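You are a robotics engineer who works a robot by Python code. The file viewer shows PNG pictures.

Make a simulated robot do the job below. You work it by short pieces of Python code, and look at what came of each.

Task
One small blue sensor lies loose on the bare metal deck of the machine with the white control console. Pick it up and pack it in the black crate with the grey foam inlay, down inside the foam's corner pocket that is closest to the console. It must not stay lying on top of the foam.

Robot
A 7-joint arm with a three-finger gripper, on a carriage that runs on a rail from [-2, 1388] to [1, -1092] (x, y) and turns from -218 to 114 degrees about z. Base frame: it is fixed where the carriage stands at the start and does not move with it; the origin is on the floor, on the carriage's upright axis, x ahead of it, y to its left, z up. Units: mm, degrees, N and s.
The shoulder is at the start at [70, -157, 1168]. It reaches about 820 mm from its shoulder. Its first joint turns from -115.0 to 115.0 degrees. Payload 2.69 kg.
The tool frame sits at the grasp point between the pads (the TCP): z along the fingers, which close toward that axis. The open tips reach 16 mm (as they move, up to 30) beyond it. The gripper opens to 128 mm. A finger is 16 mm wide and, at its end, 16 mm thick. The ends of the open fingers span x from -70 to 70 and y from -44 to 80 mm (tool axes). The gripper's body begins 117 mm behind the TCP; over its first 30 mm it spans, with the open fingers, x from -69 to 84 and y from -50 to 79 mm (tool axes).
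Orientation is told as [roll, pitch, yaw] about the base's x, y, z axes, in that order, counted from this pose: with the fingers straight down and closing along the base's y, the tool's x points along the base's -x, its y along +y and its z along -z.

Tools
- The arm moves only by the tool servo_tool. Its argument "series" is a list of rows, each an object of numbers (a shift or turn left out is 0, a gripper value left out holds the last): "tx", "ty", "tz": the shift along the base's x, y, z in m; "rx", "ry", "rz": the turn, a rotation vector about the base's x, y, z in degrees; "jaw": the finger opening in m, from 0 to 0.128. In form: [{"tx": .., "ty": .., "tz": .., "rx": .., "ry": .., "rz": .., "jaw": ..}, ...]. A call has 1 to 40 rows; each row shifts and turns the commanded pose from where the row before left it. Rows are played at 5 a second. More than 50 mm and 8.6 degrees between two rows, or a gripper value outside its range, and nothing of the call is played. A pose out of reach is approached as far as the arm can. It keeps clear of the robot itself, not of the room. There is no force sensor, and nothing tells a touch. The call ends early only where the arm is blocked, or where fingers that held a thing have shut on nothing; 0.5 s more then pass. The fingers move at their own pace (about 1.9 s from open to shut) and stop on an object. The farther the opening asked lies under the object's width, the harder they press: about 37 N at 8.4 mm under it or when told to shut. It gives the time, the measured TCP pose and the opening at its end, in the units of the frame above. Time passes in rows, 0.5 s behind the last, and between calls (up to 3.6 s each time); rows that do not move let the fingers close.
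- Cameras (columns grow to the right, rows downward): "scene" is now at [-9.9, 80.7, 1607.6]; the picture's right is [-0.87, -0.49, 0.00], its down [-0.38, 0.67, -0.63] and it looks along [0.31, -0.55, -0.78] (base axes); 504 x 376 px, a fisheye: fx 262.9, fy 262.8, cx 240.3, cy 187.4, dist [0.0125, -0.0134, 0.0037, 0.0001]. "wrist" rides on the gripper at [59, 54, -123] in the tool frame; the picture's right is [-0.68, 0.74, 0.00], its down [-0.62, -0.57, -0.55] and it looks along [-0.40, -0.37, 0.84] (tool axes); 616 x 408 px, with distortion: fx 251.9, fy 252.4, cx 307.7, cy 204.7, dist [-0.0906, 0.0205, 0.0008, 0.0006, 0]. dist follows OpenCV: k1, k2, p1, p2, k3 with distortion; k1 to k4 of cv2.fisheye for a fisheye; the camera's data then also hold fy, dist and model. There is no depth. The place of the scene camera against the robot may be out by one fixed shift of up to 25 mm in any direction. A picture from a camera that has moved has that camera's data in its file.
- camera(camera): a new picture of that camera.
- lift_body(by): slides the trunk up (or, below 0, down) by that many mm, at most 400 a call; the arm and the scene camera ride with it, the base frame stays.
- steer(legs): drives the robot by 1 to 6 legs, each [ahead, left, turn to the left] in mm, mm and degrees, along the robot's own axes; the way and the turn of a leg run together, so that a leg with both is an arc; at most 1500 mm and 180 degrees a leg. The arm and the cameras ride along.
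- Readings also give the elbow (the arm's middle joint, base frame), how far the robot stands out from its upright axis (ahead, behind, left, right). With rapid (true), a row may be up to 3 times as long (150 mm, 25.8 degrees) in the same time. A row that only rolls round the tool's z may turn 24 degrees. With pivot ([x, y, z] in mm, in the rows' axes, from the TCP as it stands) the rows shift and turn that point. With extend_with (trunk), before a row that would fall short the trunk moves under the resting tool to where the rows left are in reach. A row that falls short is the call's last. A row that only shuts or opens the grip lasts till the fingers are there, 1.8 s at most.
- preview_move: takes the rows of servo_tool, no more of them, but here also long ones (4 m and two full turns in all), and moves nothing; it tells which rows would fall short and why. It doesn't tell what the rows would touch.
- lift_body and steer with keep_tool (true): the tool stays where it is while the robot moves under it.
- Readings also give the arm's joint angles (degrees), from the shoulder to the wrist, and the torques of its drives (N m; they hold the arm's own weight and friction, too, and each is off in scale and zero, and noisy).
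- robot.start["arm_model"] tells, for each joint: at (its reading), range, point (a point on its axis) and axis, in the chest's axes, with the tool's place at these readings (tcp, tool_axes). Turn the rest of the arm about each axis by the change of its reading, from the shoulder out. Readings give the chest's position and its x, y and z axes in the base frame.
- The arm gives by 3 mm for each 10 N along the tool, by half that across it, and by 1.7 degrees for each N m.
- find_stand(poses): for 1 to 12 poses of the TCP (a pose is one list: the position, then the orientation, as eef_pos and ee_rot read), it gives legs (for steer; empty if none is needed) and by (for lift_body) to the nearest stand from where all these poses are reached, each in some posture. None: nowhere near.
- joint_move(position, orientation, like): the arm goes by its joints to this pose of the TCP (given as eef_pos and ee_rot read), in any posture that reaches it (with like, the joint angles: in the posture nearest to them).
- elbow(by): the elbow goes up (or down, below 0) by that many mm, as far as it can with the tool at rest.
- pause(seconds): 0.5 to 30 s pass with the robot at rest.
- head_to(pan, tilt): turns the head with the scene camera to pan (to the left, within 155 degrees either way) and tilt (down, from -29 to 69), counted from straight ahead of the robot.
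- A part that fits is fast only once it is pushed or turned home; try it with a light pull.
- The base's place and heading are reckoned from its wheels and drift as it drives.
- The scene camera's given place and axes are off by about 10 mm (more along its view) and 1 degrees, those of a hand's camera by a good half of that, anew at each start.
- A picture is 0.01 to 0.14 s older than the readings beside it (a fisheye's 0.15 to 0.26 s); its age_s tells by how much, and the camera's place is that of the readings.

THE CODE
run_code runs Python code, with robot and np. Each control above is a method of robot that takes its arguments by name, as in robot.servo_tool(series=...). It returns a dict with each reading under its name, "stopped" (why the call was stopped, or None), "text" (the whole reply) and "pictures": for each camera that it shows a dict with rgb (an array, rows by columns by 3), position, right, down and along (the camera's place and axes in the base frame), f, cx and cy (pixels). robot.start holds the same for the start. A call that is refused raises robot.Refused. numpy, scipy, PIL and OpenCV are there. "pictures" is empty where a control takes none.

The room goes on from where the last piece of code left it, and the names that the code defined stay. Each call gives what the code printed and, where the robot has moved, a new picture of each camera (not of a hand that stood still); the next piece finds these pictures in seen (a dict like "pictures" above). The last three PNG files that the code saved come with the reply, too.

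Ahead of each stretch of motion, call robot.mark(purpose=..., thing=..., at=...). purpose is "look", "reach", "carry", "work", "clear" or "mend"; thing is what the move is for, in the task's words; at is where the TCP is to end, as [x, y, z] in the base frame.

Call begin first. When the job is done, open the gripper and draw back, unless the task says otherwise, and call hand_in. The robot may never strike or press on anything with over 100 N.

Request:
begin()

```text
The code runs in /workdir/runs/start0.
time: 0.0
eef_pos: [131.1, -407.2, 1321.7]
ee_rot: [-0.1, -0.1, 0.0]
grip_width: 128.0
joint angles: [86.3, -10.0, 5.2, 59.6, -65.2, 154.0, -141.4]
joint torques: [0.03, -0.03, -8.76, -6.47, 0.01, 0.04, 0.01]
elbow: [82.2, -214.8, 1471.1]
trunk travel left (down, up): [-805.0, 185.0]
robot x, y, heading: [-2.9, -1.1, 0.3]
stands out: [219.0, 219.0, 1598.0, 1302.0]
chest position: [0.5, -0.1, 1187.5]
chest axes: [[1.0, 0.0, 0.0], [0.0, 1.0, 0.0], [0.0, 0.0, 1.0]]
head pan, tilt: [-60.3, 51.0]
at 0 s; pictures: scene, wrist
```

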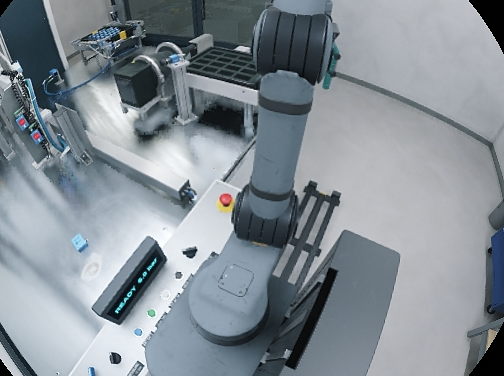

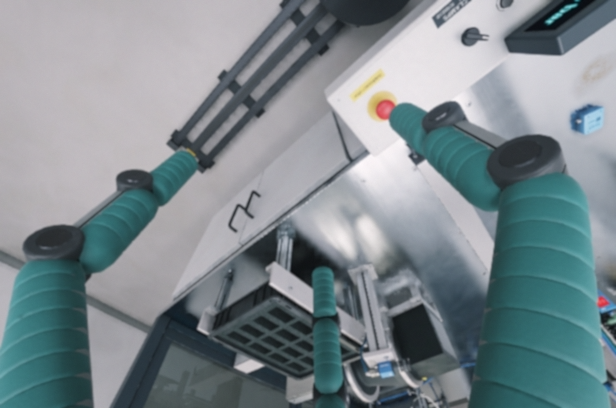

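```python
import json
from PIL import Image
s=robot.start
for k,v in s.items():
    if k not in('pictures',): print(k, v)
for c,p in s['pictures'].items():
    print(c,{k:v for k,v in p.items() if k!='rgb'})
    im=Image.fromarray(p['rgb']); im=im.resize((im.width*3,im.height*3),Image.LANCZOS); im.save(c+'0.png')
```

```text
stopped None
text time: 0.0
eef_pos: [131.1, -407.2, 1321.7]
ee_rot: [-0.1, -0.1, 0.0]
grip_width: 128.0
joint angles: [86.3, -10.0, 5.2, 59.6, -65.2, 154.0, -141.4]
joint torques: [0.03, -0.03, -8.76, -6.47, 0.01, 0.04, 0.01]
elbow: [82.2, -214.8, 1471.1]
trunk travel left (down, up): [-805.0, 185.0]
robot x, y, heading: [-2.9, -1.1, 0.3]
stands out: [219.0, 219.0, 1598.0, 1302.0]
chest position: [0.5, -0.1, 1187.5]
chest axes: [[1.0, 0.0, 0.0], [0.0, 1.0, 0.0], [0.0, 0.0, 1.0]]
head pan, tilt: [-60.3, 51.0]
time 0.0
eef_pos [131.1, -407.2, 1321.7]
ee_rot [-0.1, -0.1, 0.0]
grip_width 128.0
joint angles [86.3, -10.0, 5.2, 59.6, -65.2, 154.0, -141.4]
joint torques [0.03, -0.03, -8.76, -6.47, 0.01, 0.04, 0.01]
elbow [82.2, -214.8, 1471.1]
trunk travel left (down, up) [-805.0, 185.0]
robot x, y, heading [-2.9, -1.1, 0.3]
stands out [219.0, 219.0, 1598.0, 1302.0]
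chest position [0.5, -0.1, 1187.5]
chest axes [[1.0, 0.0, 0.0], [0.0, 1.0, 0.0], [0.0, 0.0, 1.0]]
head pan, tilt [-60.3, 51.0]
arm_model {'at': [86.33, -10.05, 5.22, 59.62, -65.16, 154.03, -141.43], 'range': [[-112.0, 112.0], [-135.0, 135.0], [-18.0, 155.0], [2.0, 147.0], [-164.0, 164.0], [-164.0, 164.0], [-172.0, 172.0]], 'point': [[60.0, 0.0, -100.0], [70.0, -156.7, -20.0], [70.0, -156.7, 0.0], [84.5, -216.0, 282.8], [97.0, -267.1, 346.3], [131.0, -406.5, 413.7], [131.1, -406.6, 343.7]], 'axis': [[0.0, 0.0, -1.0], [0.0, 0.0, -1.0], [0.9715, 0.2371, 0.0], [0.9715, 0.2371, 0.0], [0.2146, -0.8793, 0.4251], [0.5399, -0.6781, -0.4986], [0.0017, -0.0009, -1.0]], 'slides': [False, False, False, False, False, False, False], 'tcp': [131.5, -406.8, 133.7], 'tool_axes': [[-1.0, 0.0013, -0.0017], [0.0013, 1.0, -0.0009], [0.0017, -0.0009, -1.0]]}
scene {'position': array([  -9.9,   80.7, 1607.6]), 'right': array([-0.8689, -0.4949,  0.    ]), 'down': array([-0.3844,  0.6749, -0.6298]), 'along': array([ 0.3117, -0.5473, -0.7767]), 'f': 262.9, 'cx': 240.3, 'cy': 187.4, 'fy': 262.8, 'dist': array([ 0.0125, -0.0134,  0.0037,  0.0001]), 'model': 'fisheye', 'age_s': 0.192}
wrist {'position': array([  71.2, -352. , 1445.6]), 'right': array([ 6.779e-01,  7.352e-01, -5.000e-04]), 'down': array([ 0.6139, -0.5657,  0.5505]), 'along': array([ 0.4045, -0.3735, -0.8348]), 'f': 251.9, 'cx': 307.7, 'cy': 204.7, 'fy': 252.4, 'dist': array([-0.0906,  0.0205,  0.0008,  0.0006,  0.    ]), 'model': 'radial', 'age_s': 0.037}
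at 0 s; pictures: scene0.png, wrist0.png
```

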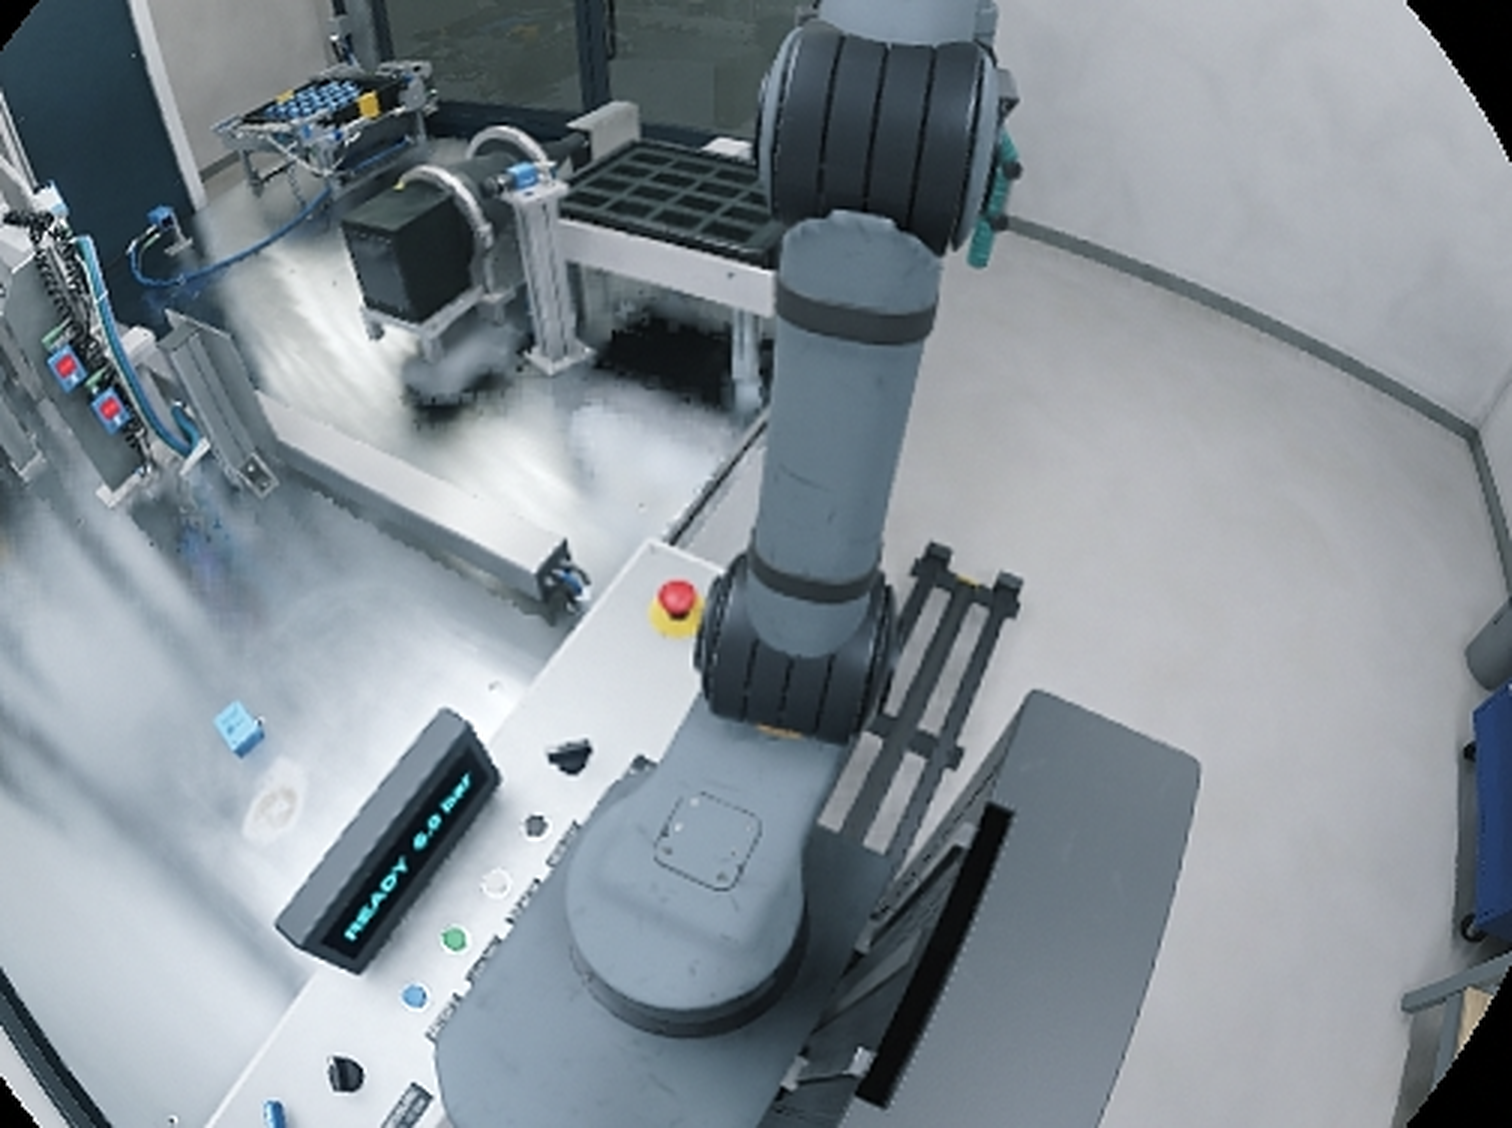

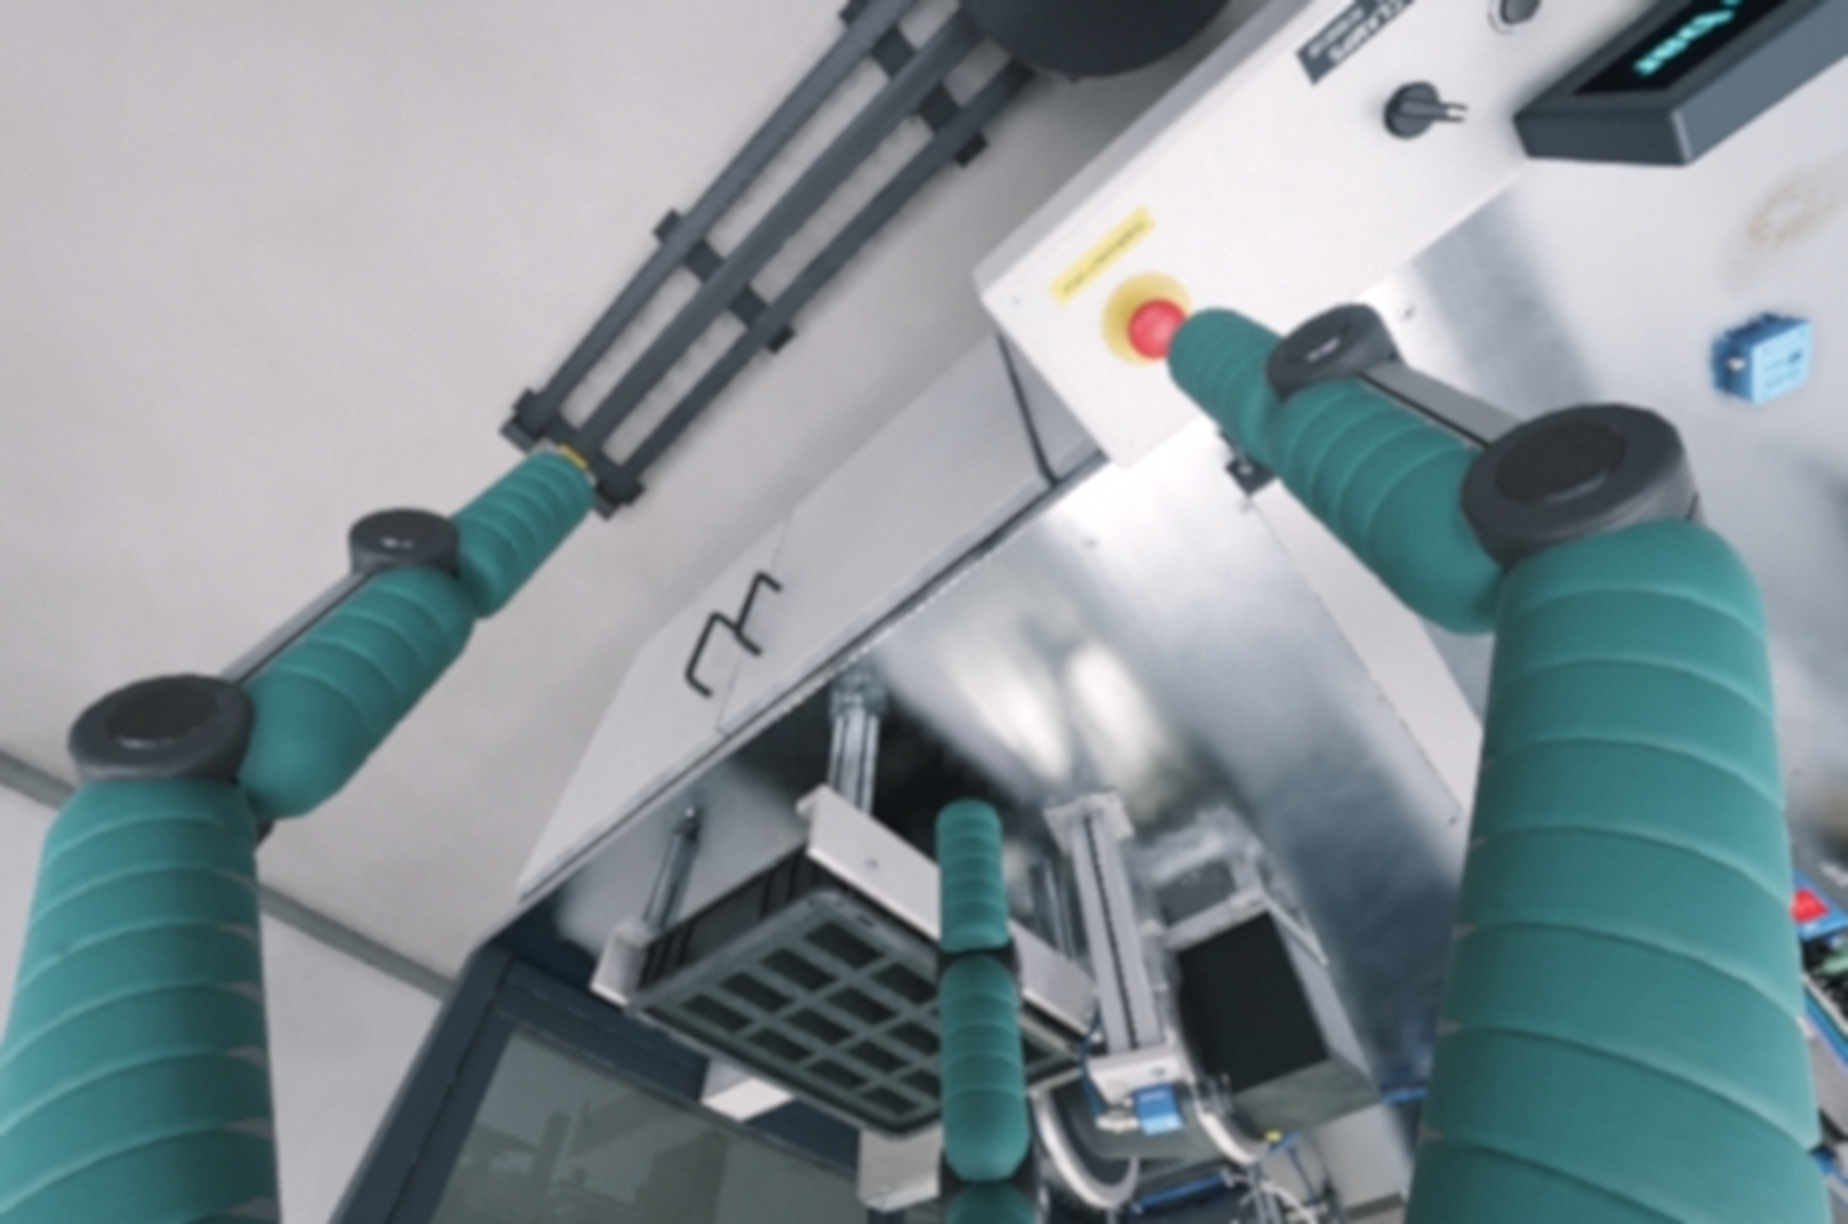

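```python
import cv2
from scipy.spatial.transform import Rotation as Rot
def KD(p):
    return np.array([[p['f'],0,p['cx']],[0,p['fy'],p['cy']],[0,0,1.]]), np.array(p['dist'],float)
def RC(p):
    return np.stack([p['right'],p['down'],p['along']],1)
def ray(p,u,v):
    K,D=KD(p); pt=np.array([[[u,v]]],float)
    if p['model']=='fisheye': n=cv2.fisheye.undistortPoints(pt,K,D.reshape(4,1))[0,0]
    else: n=cv2.undistortPointsIter(pt,K,D,None,None,(cv2.TERM_CRITERIA_COUNT|cv2.TERM_CRITERIA_EPS,100,1e-9))[0,0]
    d=RC(p)@np.array([n[0],n[1],1.]); return np.array(p['position'],float), d/np.linalg.norm(d)
def proj(p,P):
    P=np.atleast_2d(np.array(P,float)); K,D=KD(p)
    Q=(P-p['position'])@RC(p)
    if p['model']=='fisheye': uv=cv2.fisheye.projectPoints(Q.reshape(-1,1,3),np.zeros(3),np.zeros(3),K,D.reshape(4,1))[0]
    else: uv=cv2.projectPoints(Q.reshape(-1,1,3),np.zeros(3),np.zeros(3),K,D)[0]
    return uv.reshape(-1,2)
def tri(*obs):
    A=np.zeros((3,3));b=np.zeros(3);rs=[]
    for p,u,v in obs:
        o,d=ray(p,u,v); M=np.eye(3)-np.outer(d,d); A+=M;b+=M@o; rs.append((o,M))
    X=np.linalg.solve(A,b); return X.round(1),[round(float(np.linalg.norm(M@(X-o))),1) for o,M in rs]
def onz(p,u,v,z):
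    o,d=ray(p,u,v); return (o+d*(z-o[2])/d[2]).round(1)
def crop(p,u0,v0,u1,v1,k,name,grid=10):
    from PIL import ImageDraw
    im=Image.fromarray(p['rgb']).crop((u0,v0,u1,v1)); im=im.resize((im.width*k,im.height*k),Image.BICUBIC)
    d=ImageDraw.Draw(im)
    if grid:
        for u in range((u0//grid+1)*grid,u1,grid):
            x=(u-u0+.5)*k; d.line([(x,0),(x,8)],fill=(255,255,0)); d.text((x+2,8),str(u),fill=(255,0,0))
        for v in range((v0//grid+1)*grid,v1,grid):
            y=(v-v0+.5)*k; d.line([(0,y),(8,y)],fill=(255,255,0)); d.text((10,y-5),str(v),fill=(255,0,0))
    im.save(name); return im
S0=s['pictures']['scene'];W0=s['pictures']['wrist']
f=lambda x:(x+.5)/3-.5
print('sensor',tri((S0,f(237),f(725)),(W0,f(1778),f(360))))
print('estop',tri((S0,f(677),f(596)),(W0,f(1157),f(328))))
print('console corner',tri((S0,f(648),f(540)),(W0,f(1123),f(468))))
print('screw',tri((S0,f(494),f(686)),(W0,f(1408),f(313))))
print('stain',tri((S0,f(277),f(803)),(W0,f(1785),f(215))))
print('crate side screw',tri((S0,f(731),f(275)),(W0,f(872),f(863))))
crop(S0,55,220,105,270,16,'a.png');crop(W0,560,95,616,145,16,'b.png');crop(S0,160,25,280,125,10,'c.png')
```

```text
sensor (array([632. ,  56.6, 886.5]), [9.3, 9.3])
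estop (array([ 258.3, -314.9,  958.6]), [10.0, 10.0])
console corner (array([ 343.8, -389.1,  919.3]), [12.2, 12.2])
screw (array([ 403.1, -159.2,  877.5]), [9.4, 9.4])
stain (array([528.2,  91.4, 870.8]), [8.8, 8.8])
crate side screw (array([ 417.7, -716.6, 1068.7]), [17.6, 17.6])
at 0 s; pictures: a.png, b.png, c.png
```

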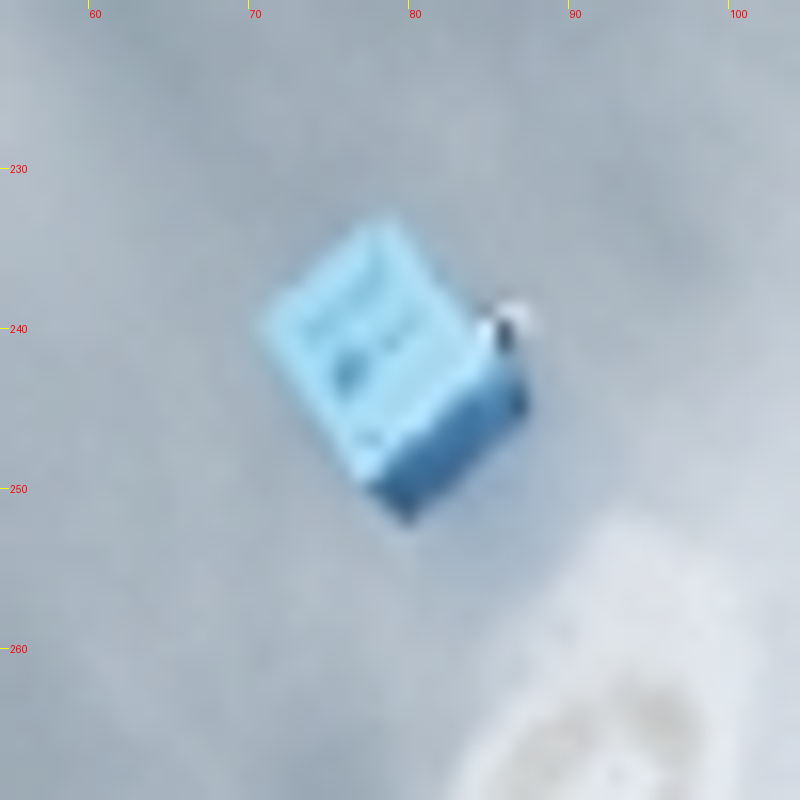

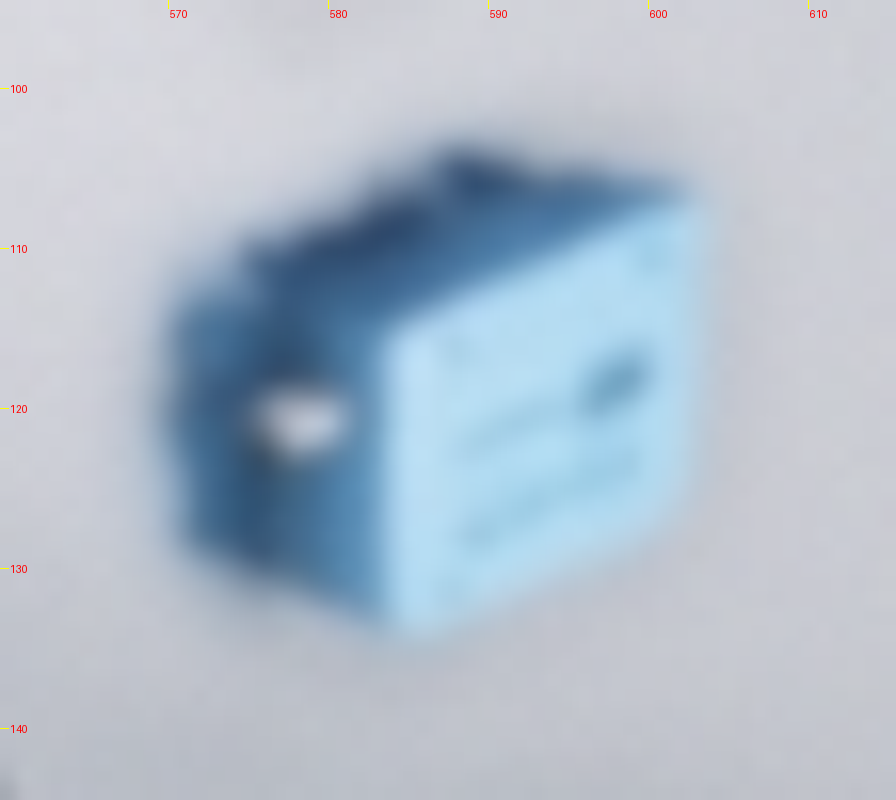

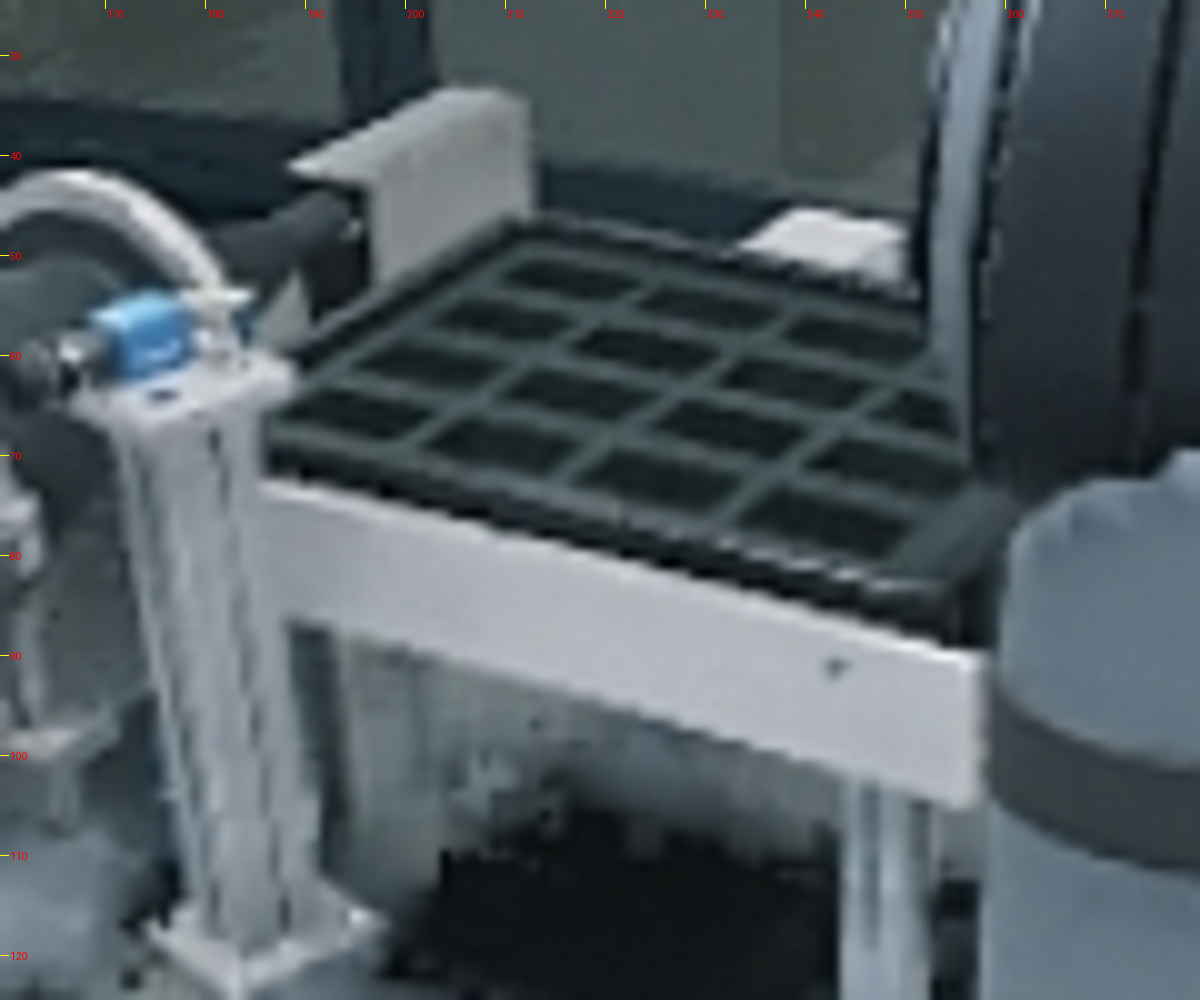

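```python
robot.mark(purpose="look",thing="blue sensor and the space above the deck",at=[131,-407,1322])
r=robot.head_to(pan=-8,tilt=35)
print(r['text'])
S1=r['pictures']['scene'] if 'scene' in r['pictures'] else robot.camera(camera='scene')['pictures']['scene']
def big(p,name,k=3):
    im=Image.fromarray(p['rgb']); im.resize((im.width*k,im.height*k),Image.LANCZOS).save(name)
big(S1,'a.png')
print({k:v for k,v in S1.items() if k!='rgb'})
```

```text
time: 1.6
eef_pos: [131.1, -407.2, 1321.7]
ee_rot: [-0.1, -0.1, 0.0]
grip_width: 128.0
joint angles: [86.3, -10.0, 5.2, 59.6, -65.2, 154.0, -141.4]
joint torques: [0.21, -0.11, -8.78, -6.64, 0.01, 0.03, 0.0]
elbow: [82.2, -214.8, 1471.1]
trunk travel left (down, up): [-805.0, 185.0]
robot x, y, heading: [-2.9, -1.1, 0.3]
stands out: [218.0, 218.0, 1598.0, 1302.0]
chest position: [0.5, -0.1, 1187.5]
chest axes: [[1.0, 0.0, 0.0], [0.0, 1.0, 0.0], [0.0, 0.0, 1.0]]
head pan, tilt: [-8.0, 34.9]
{'position': array([  59.8,  152. , 1638.9]), 'right': array([-0.1385, -0.9904,  0.    ]), 'down': array([-0.5673,  0.0793, -0.8197]), 'along': array([ 0.8118, -0.1135, -0.5728]), 'f': 262.9, 'cx': 240.3, 'cy': 187.4, 'fy': 262.8, 'dist': array([ 0.0125, -0.0134,  0.0037,  0.0001]), 'model': 'fisheye', 'age_s': 0.165}
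at 2 s; pictures: scene, wrist, a.png
```

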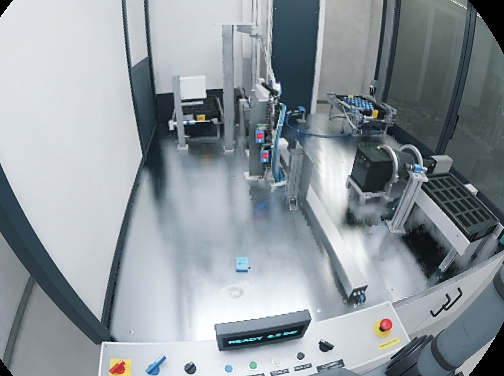

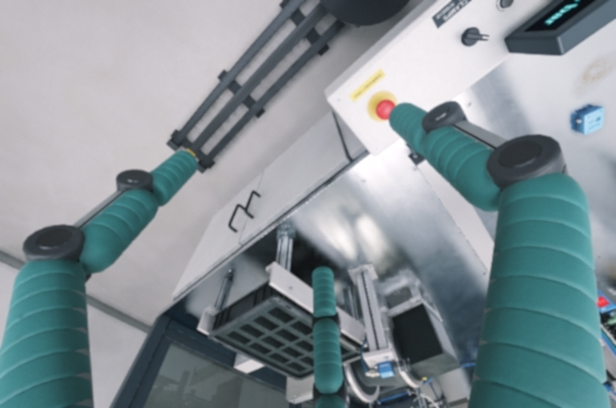

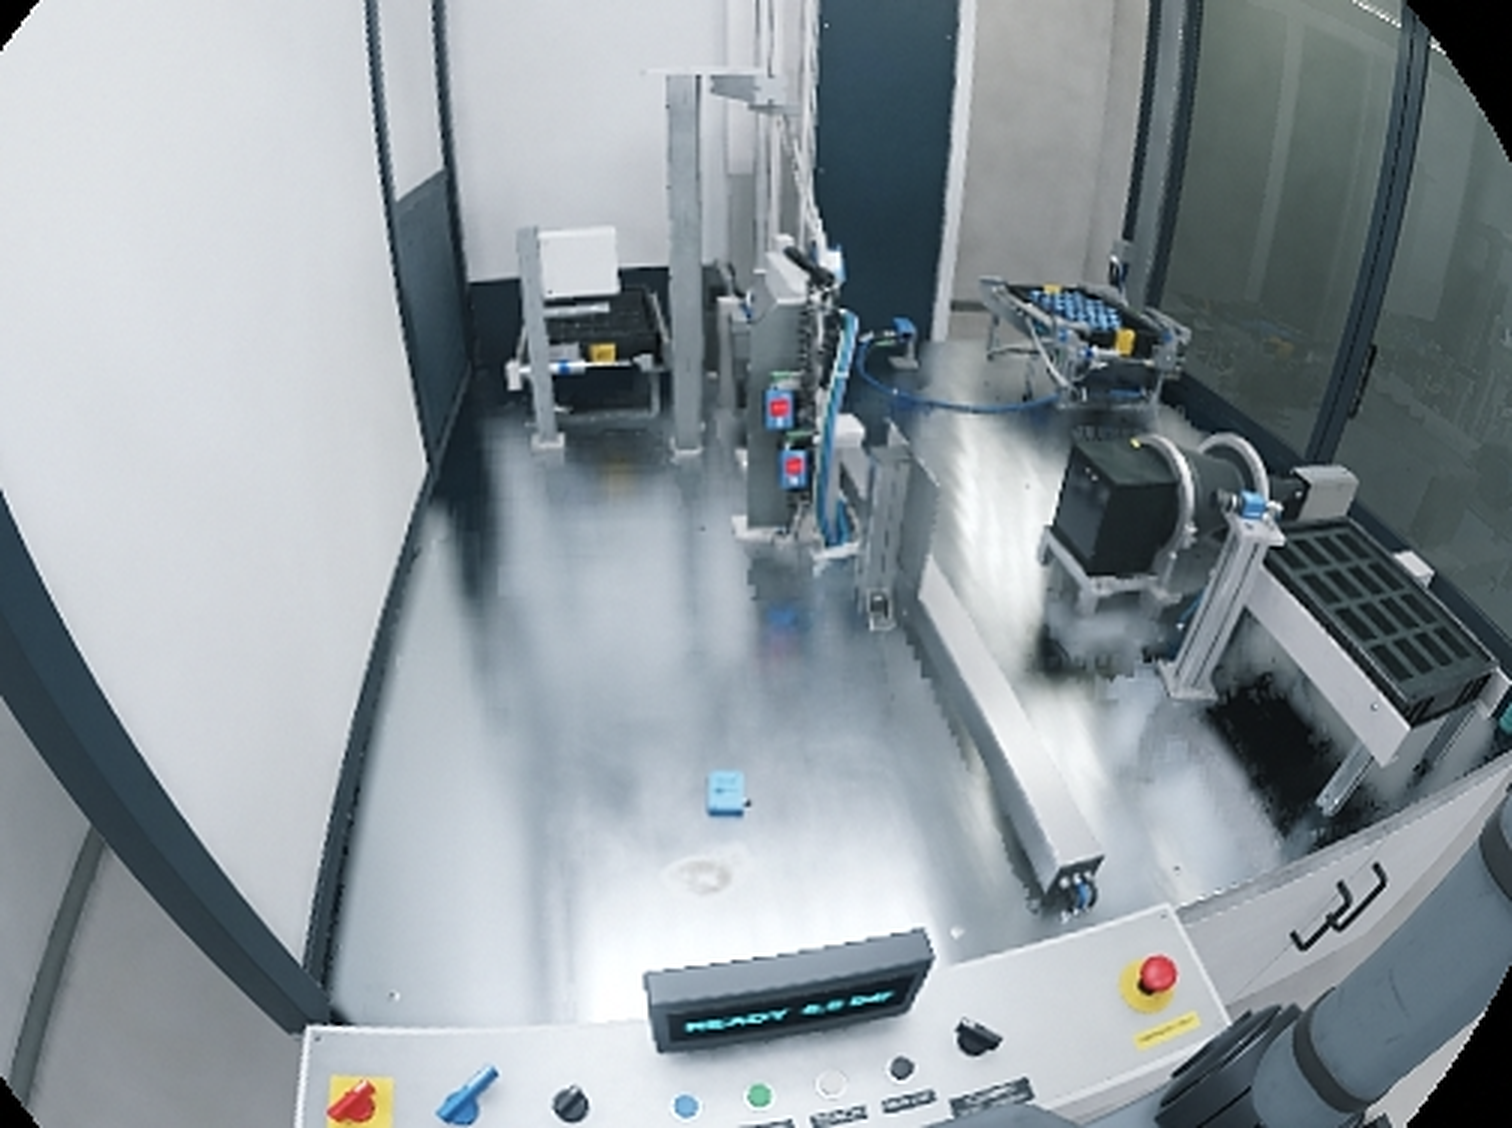

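```python
crop(S1,220,243,270,288,18,'a.png');crop(S1,400,150,504,260,10,'b.png');crop(W0,195,255,375,395,7,'c.png')
```

```text
at 2 s; pictures: a.png, b.png, c.png
```

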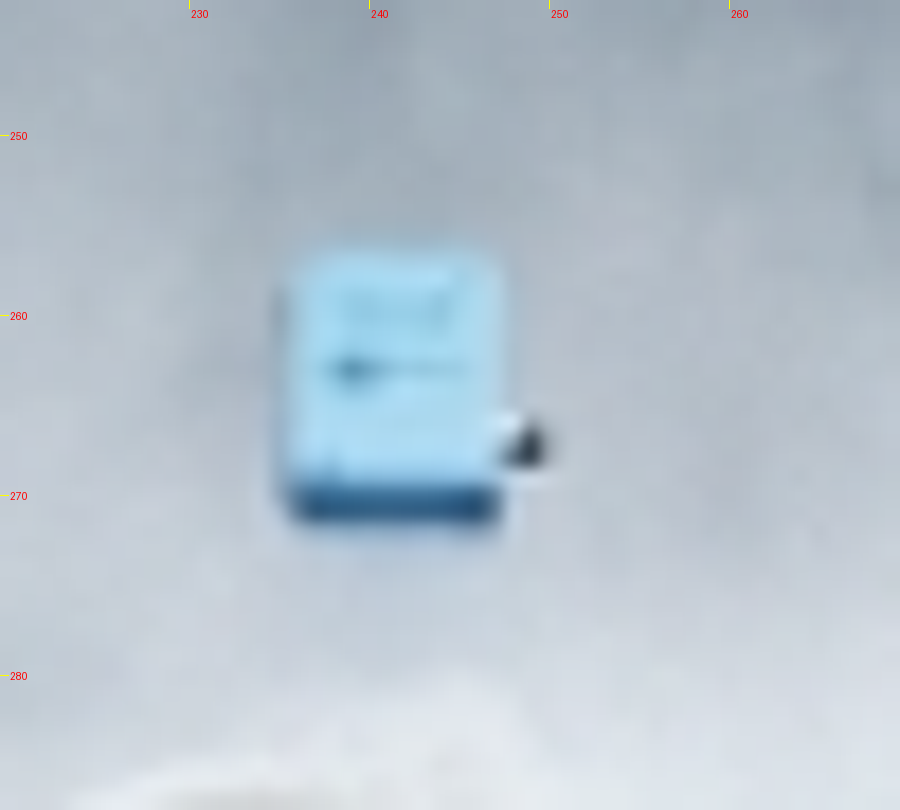

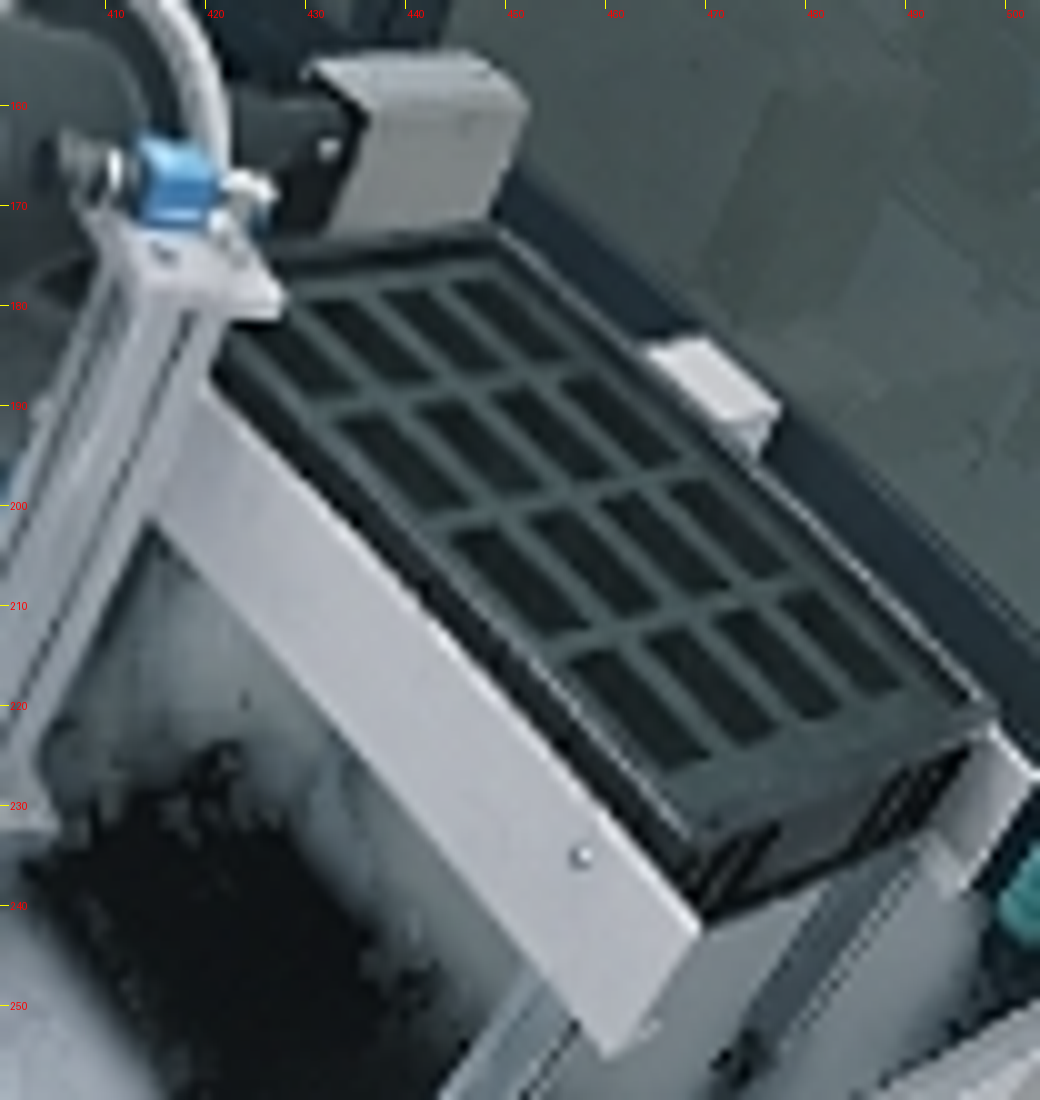

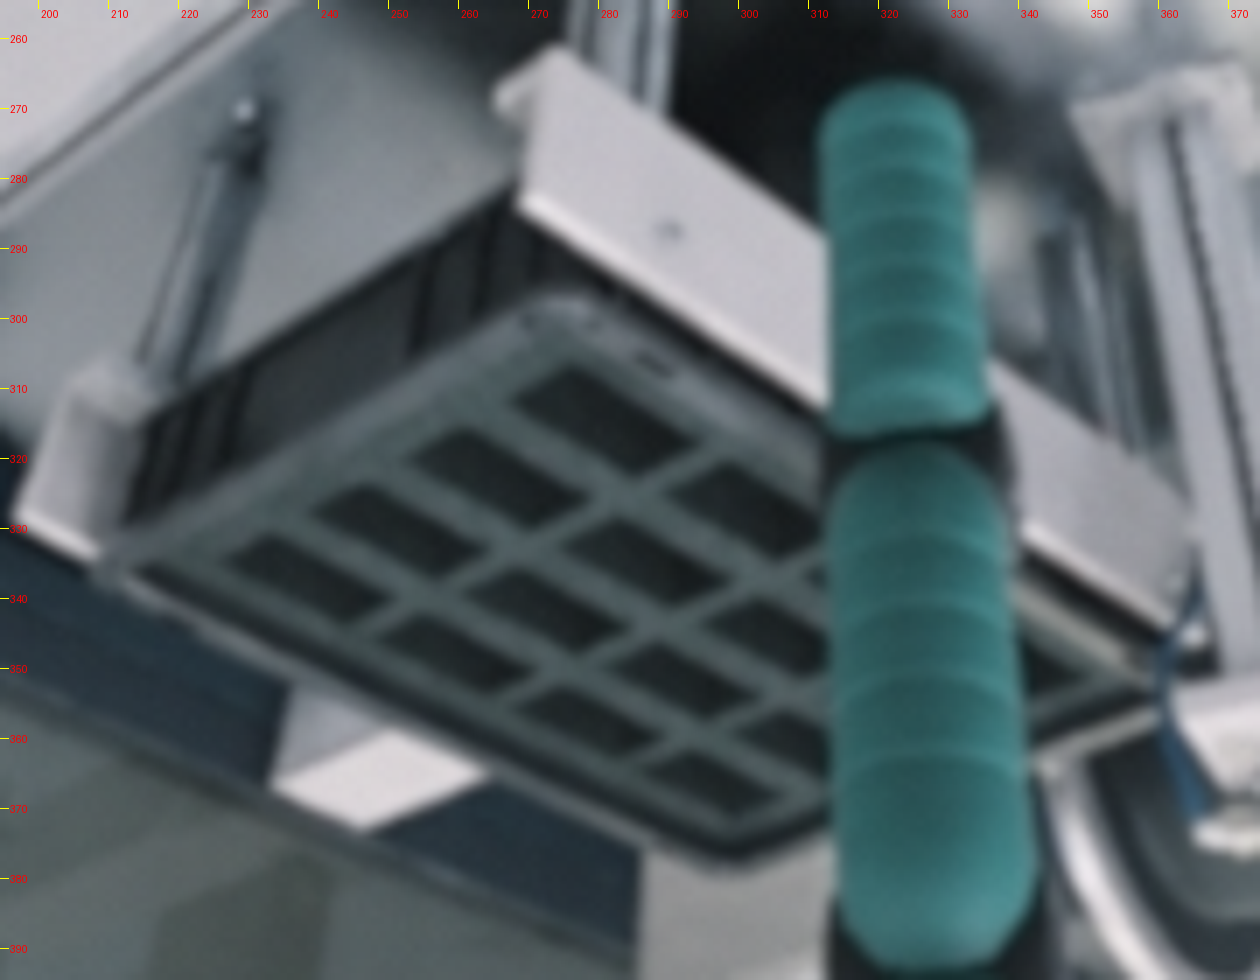

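```python
from scipy.optimize import least_squares
views={'S0':S0,'S1':S1,'W0':W0}
pts={
'mark':{'S0':(76.2,242.7),'S1':(239,263),'W0':(597.8,118.4)},
'sidescrew':{'S0':(243,91),'S1':(457.6,235),'W0':(290,287.4)},
'railtop':{'S0':(257.5,90),'S1':(469.3,242),'W0':(268.5,283.5)},
'railbot':{'S0':(256.5,105.3),'S1':(460.3,255),'W0':(274,261)},
'estop':{'S0':(f(677),f(596)),'S1':(f(1158),f(971)),'W0':(f(1157),f(328))},
'screw1':{'S0':(f(494),f(686)),'S1':(f(957),f(932)),'W0':(f(1408),f(313))},
'screw2':{'S0':(f(641),f(506)),'S1':(f(1177),f(869)),'W0':(f(1091),f(542))},
'ccorner':{'S0':(f(648),f(540)),'S1':(f(1170),f(904)),'W0':(f(1123),f(468))},
'pA':{'S0':(247,80.5),'S1':(465.2,226.8),'W0':(276.5,306.3)},
'pB':{'S0':(251.5,76),'S1':(470.8,224.7),'W0':(267.5,312)},
'pC':{'S0':(238,72.5),'S1':(460.7,214),'W0':(285.5,322.5)},
'pD':{'S0':(233,77),'S1':(455.5,215.5),'W0':(294.5,317.5)},
'pfar':{'S0':(213.5,49.8),'S1':(448.5,177.2),'W0':(299.7,371.7)},
'pright':{'S1':(489.5,218),'W0':(226.5,335)},
's_nr':{'S0':(85.8,242.3),'S1':(247.2,269.3),'W0':(583.3,115)},
's_nl':{'S0':(77,249.8),'S1':(235.5,269.3),'W0':(603.5,106.5)},
's_fl':{'S0':(70.5,239.5),'S1':(235.8,256.3),'W0':(602.5,126)},
's_fr':{'S0':(78.7,232.6),'S1':(247.2,256.3),'W0':(583.8,135)},
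'disp':{'S0':(f(447),f(708)),'S1':(f(925),f(930)),'W0':(f(1688),f(163))},
}
def corr(p,x):
    q=dict(p); R=RC(p)
    if p['model']=='fisheye': dr,dt,sh=x[0:3],x[3:6],x[6:9]
    else: dr,dt,sh=x[9:12],x[12:15],np.zeros(3)
    R2=R@Rot.from_rotvec(np.radians(dr)).as_matrix()
    q['position']=np.array(p['position'])+R@dt+sh; q['right'],q['down'],q['along']=R2.T
    return q
sig=np.array([.7,.7,.7,6,6,10,12,12,12,.4,.4,.4,3.5,3.5,6])
def BA(pts,views,px=0.6,extra=None,show=True):
    names=list(pts)
    X0=np.concatenate([np.zeros(15)]+[tri(*[(views[k],*uv) for k,uv in pts[n].items()])[0] for n in names])
    def res(x):
        V={k:corr(p,x) for k,p in views.items()}
        r=[x[:15]/sig]
        for i,n in enumerate(names):
            for k,uv in pts[n].items(): r.append((proj(V[k],x[15+3*i:18+3*i])[0]-uv)/px)
        if extra: r.append(extra(x,{n:x[15+3*i:18+3*i] for i,n in enumerate(names)},V))
        return np.concatenate(r)
    o=least_squares(res,X0,loss='soft_l1',f_scale=2)
    P={n:o.x[15+3*i:18+3*i] for i,n in enumerate(names)}
    C=np.linalg.inv(o.jac.T@o.jac); sd=np.sqrt(np.diag(C))
    V={k:corr(p,o.x) for k,p in views.items()}
    if show:
        print('cal',o.x[:15].round(2),'\nsd',sd[:15].round(2),'cost',o.cost)
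        for i,n in enumerate(names): print(n,P[n].round(1),sd[15+3*i:18+3*i].round(1),{k:round(float(np.linalg.norm(proj(V[k],P[n])[0]-uv)),1) for k,uv in pts[n].items()})
    return o.x[:15],P,V
cal,P,V=BA(pts,views)
```

```text
cal [ -0.8    0.97   0.56  -2.77   3.88  -2.52   1.61   6.3  -10.52  -0.18
   0.08  -0.36  -0.48   0.66  -1.62] 
sd [ 0.19  0.32  0.27  2.83  4.98  5.25  6.68 11.61  8.66  0.31  0.33  0.31
  3.44  3.45  5.86] cost 12.864870837114493
mark [632.6  72.4 876.2] [15.   9.7 16.3] {'S0': 0.2, 'S1': 0.2, 'W0': 0.1}
sidescrew [ 427.6 -739.3 1037. ] [11.8 14.1 14.2] {'S0': 0.3, 'S1': 0.4, 'W0': 0.4}
railtop [ 372.5 -757.7 1047.8] [10.8 15.1 14.4] {'S0': 0.4, 'S1': 0.2, 'W0': 0.3}
railbot [ 367.9 -743.7  984.4] [10.5 14.4 15.7] {'S0': 0.2, 'S1': 0.2, 'W0': 0.0}
estop [ 261.3 -314.4  923.7] [ 6.7  5.  14.5] {'S0': 0.2, 'S1': 0.5, 'W0': 0.4}
screw1 [ 404.3 -152.8  853.5] [ 9.6  6.1 16.1] {'S0': 0.3, 'S1': 0.6, 'W0': 0.3}
screw2 [ 401.6 -455.9  854.9] [ 9.9  7.  16.6] {'S0': 0.3, 'S1': 0.4, 'W0': 0.2}
ccorner [ 346.6 -392.3  888. ] [ 8.6  5.8 15.7] {'S0': 0.9, 'S1': 0.9, 'W0': 0.1}
pA [ 445.8 -806.8 1050.6] [12.9 16.8 14.4] {'S0': 0.0, 'S1': 0.2, 'W0': 0.2}
pB [ 435.5 -828.  1064.5] [12.9 17.9 14.4] {'S0': 0.3, 'S1': 0.1, 'W0': 0.2}
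pC [ 504.6 -831.6 1061.8] [14.5 17.5 14.1] {'S0': 0.5, 'S1': 0.4, 'W0': 0.2}
pD [ 514.7 -807.6 1050.8] [14.4 16.4 14. ] {'S0': 0.2, 'S1': 0.1, 'W0': 0.1}
pfar [  753.9 -1014.5  1063.7] [22.2 24.1 14.6] {'S0': 0.5, 'S1': 0.4, 'W0': 0.2}
pright [  438.6 -1013.4  1060.1] [16.1 29.7 17.6] {'S1': 0.4, 'W0': 0.2}
s_nr [602.3  48.4 873.4] [14.2  9.3 16.2] {'S0': 0.2, 'S1': 0.1, 'W0': 0.1}
s_nl [610.4  88.7 874.5] [14.5 10.  16.3] {'S0': 0.1, 'S1': 0.6, 'W0': 0.3}
s_fl [663.2  78.7 875.9] [15.8  9.9 16.4] {'S0': 0.5, 'S1': 0.6, 'W0': 0.4}
s_fr [657.5  38.7 874.7] [15.5  9.2 16.3] {'S0': 0.4, 'S1': 0.5, 'W0': 0.1}
disp [ 338.1  -59.3 1017.8] [ 8.1  7.1 12.3] {'S0': 0.6, 'S1': 0.1, 'W0': 0.4}
at 2 s; pictures: none, as the robot has not moved
```

```python
from PIL import ImageDraw
def rect(p,x0,x1,y0,y1,z,k=2,gain=1.0,grid=20,gamma=1.0):
    # picture: right = -y, up = +x
    ys=np.arange(y1,y0,-1/k); xs=np.arange(x1,x0,-1/k)
    X,Y=np.meshgrid(xs,ys,indexing='ij')
    uv=proj(p,np.stack([X.ravel(),Y.ravel(),np.full(X.size,z)],1)).reshape(*X.shape,2).astype(np.float32)
    a=cv2.remap(p['rgb'],uv[...,0],uv[...,1],cv2.INTER_CUBIC)
    a=(np.clip(a/255.*gain,0,1)**gamma*255).astype(np.uint8)
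    im=Image.fromarray(a); d=ImageDraw.Draw(im)
    for y in range(int(np.ceil(y0/grid))*grid,int(y1),grid):
        d.line([((y1-y)*k,0),((y1-y)*k,8)],fill=(255,255,0)); d.text(((y1-y)*k+1,8),str(y),fill=(255,0,0))
    for x in range(int(np.ceil(x0/grid))*grid,int(x1),grid):
        d.line([(0,(x1-x)*k),(8,(x1-x)*k)],fill=(255,255,0)); d.text((10,(x1-x)*k-5),str(x),fill=(255,0,0))
    return im
def hcat(ims,name):
    o=Image.new('RGB',(sum(i.width for i in ims),max(i.height for i in ims)));x=0
    for i in ims:o.paste(i,(x,0));x+=i.width
    o.save(name)
hcat([rect(V[k],380,820,-1070,-750,1057,2,2.2) for k in V],'a.png')
```

```text
at 2 s; pictures: a.png
```

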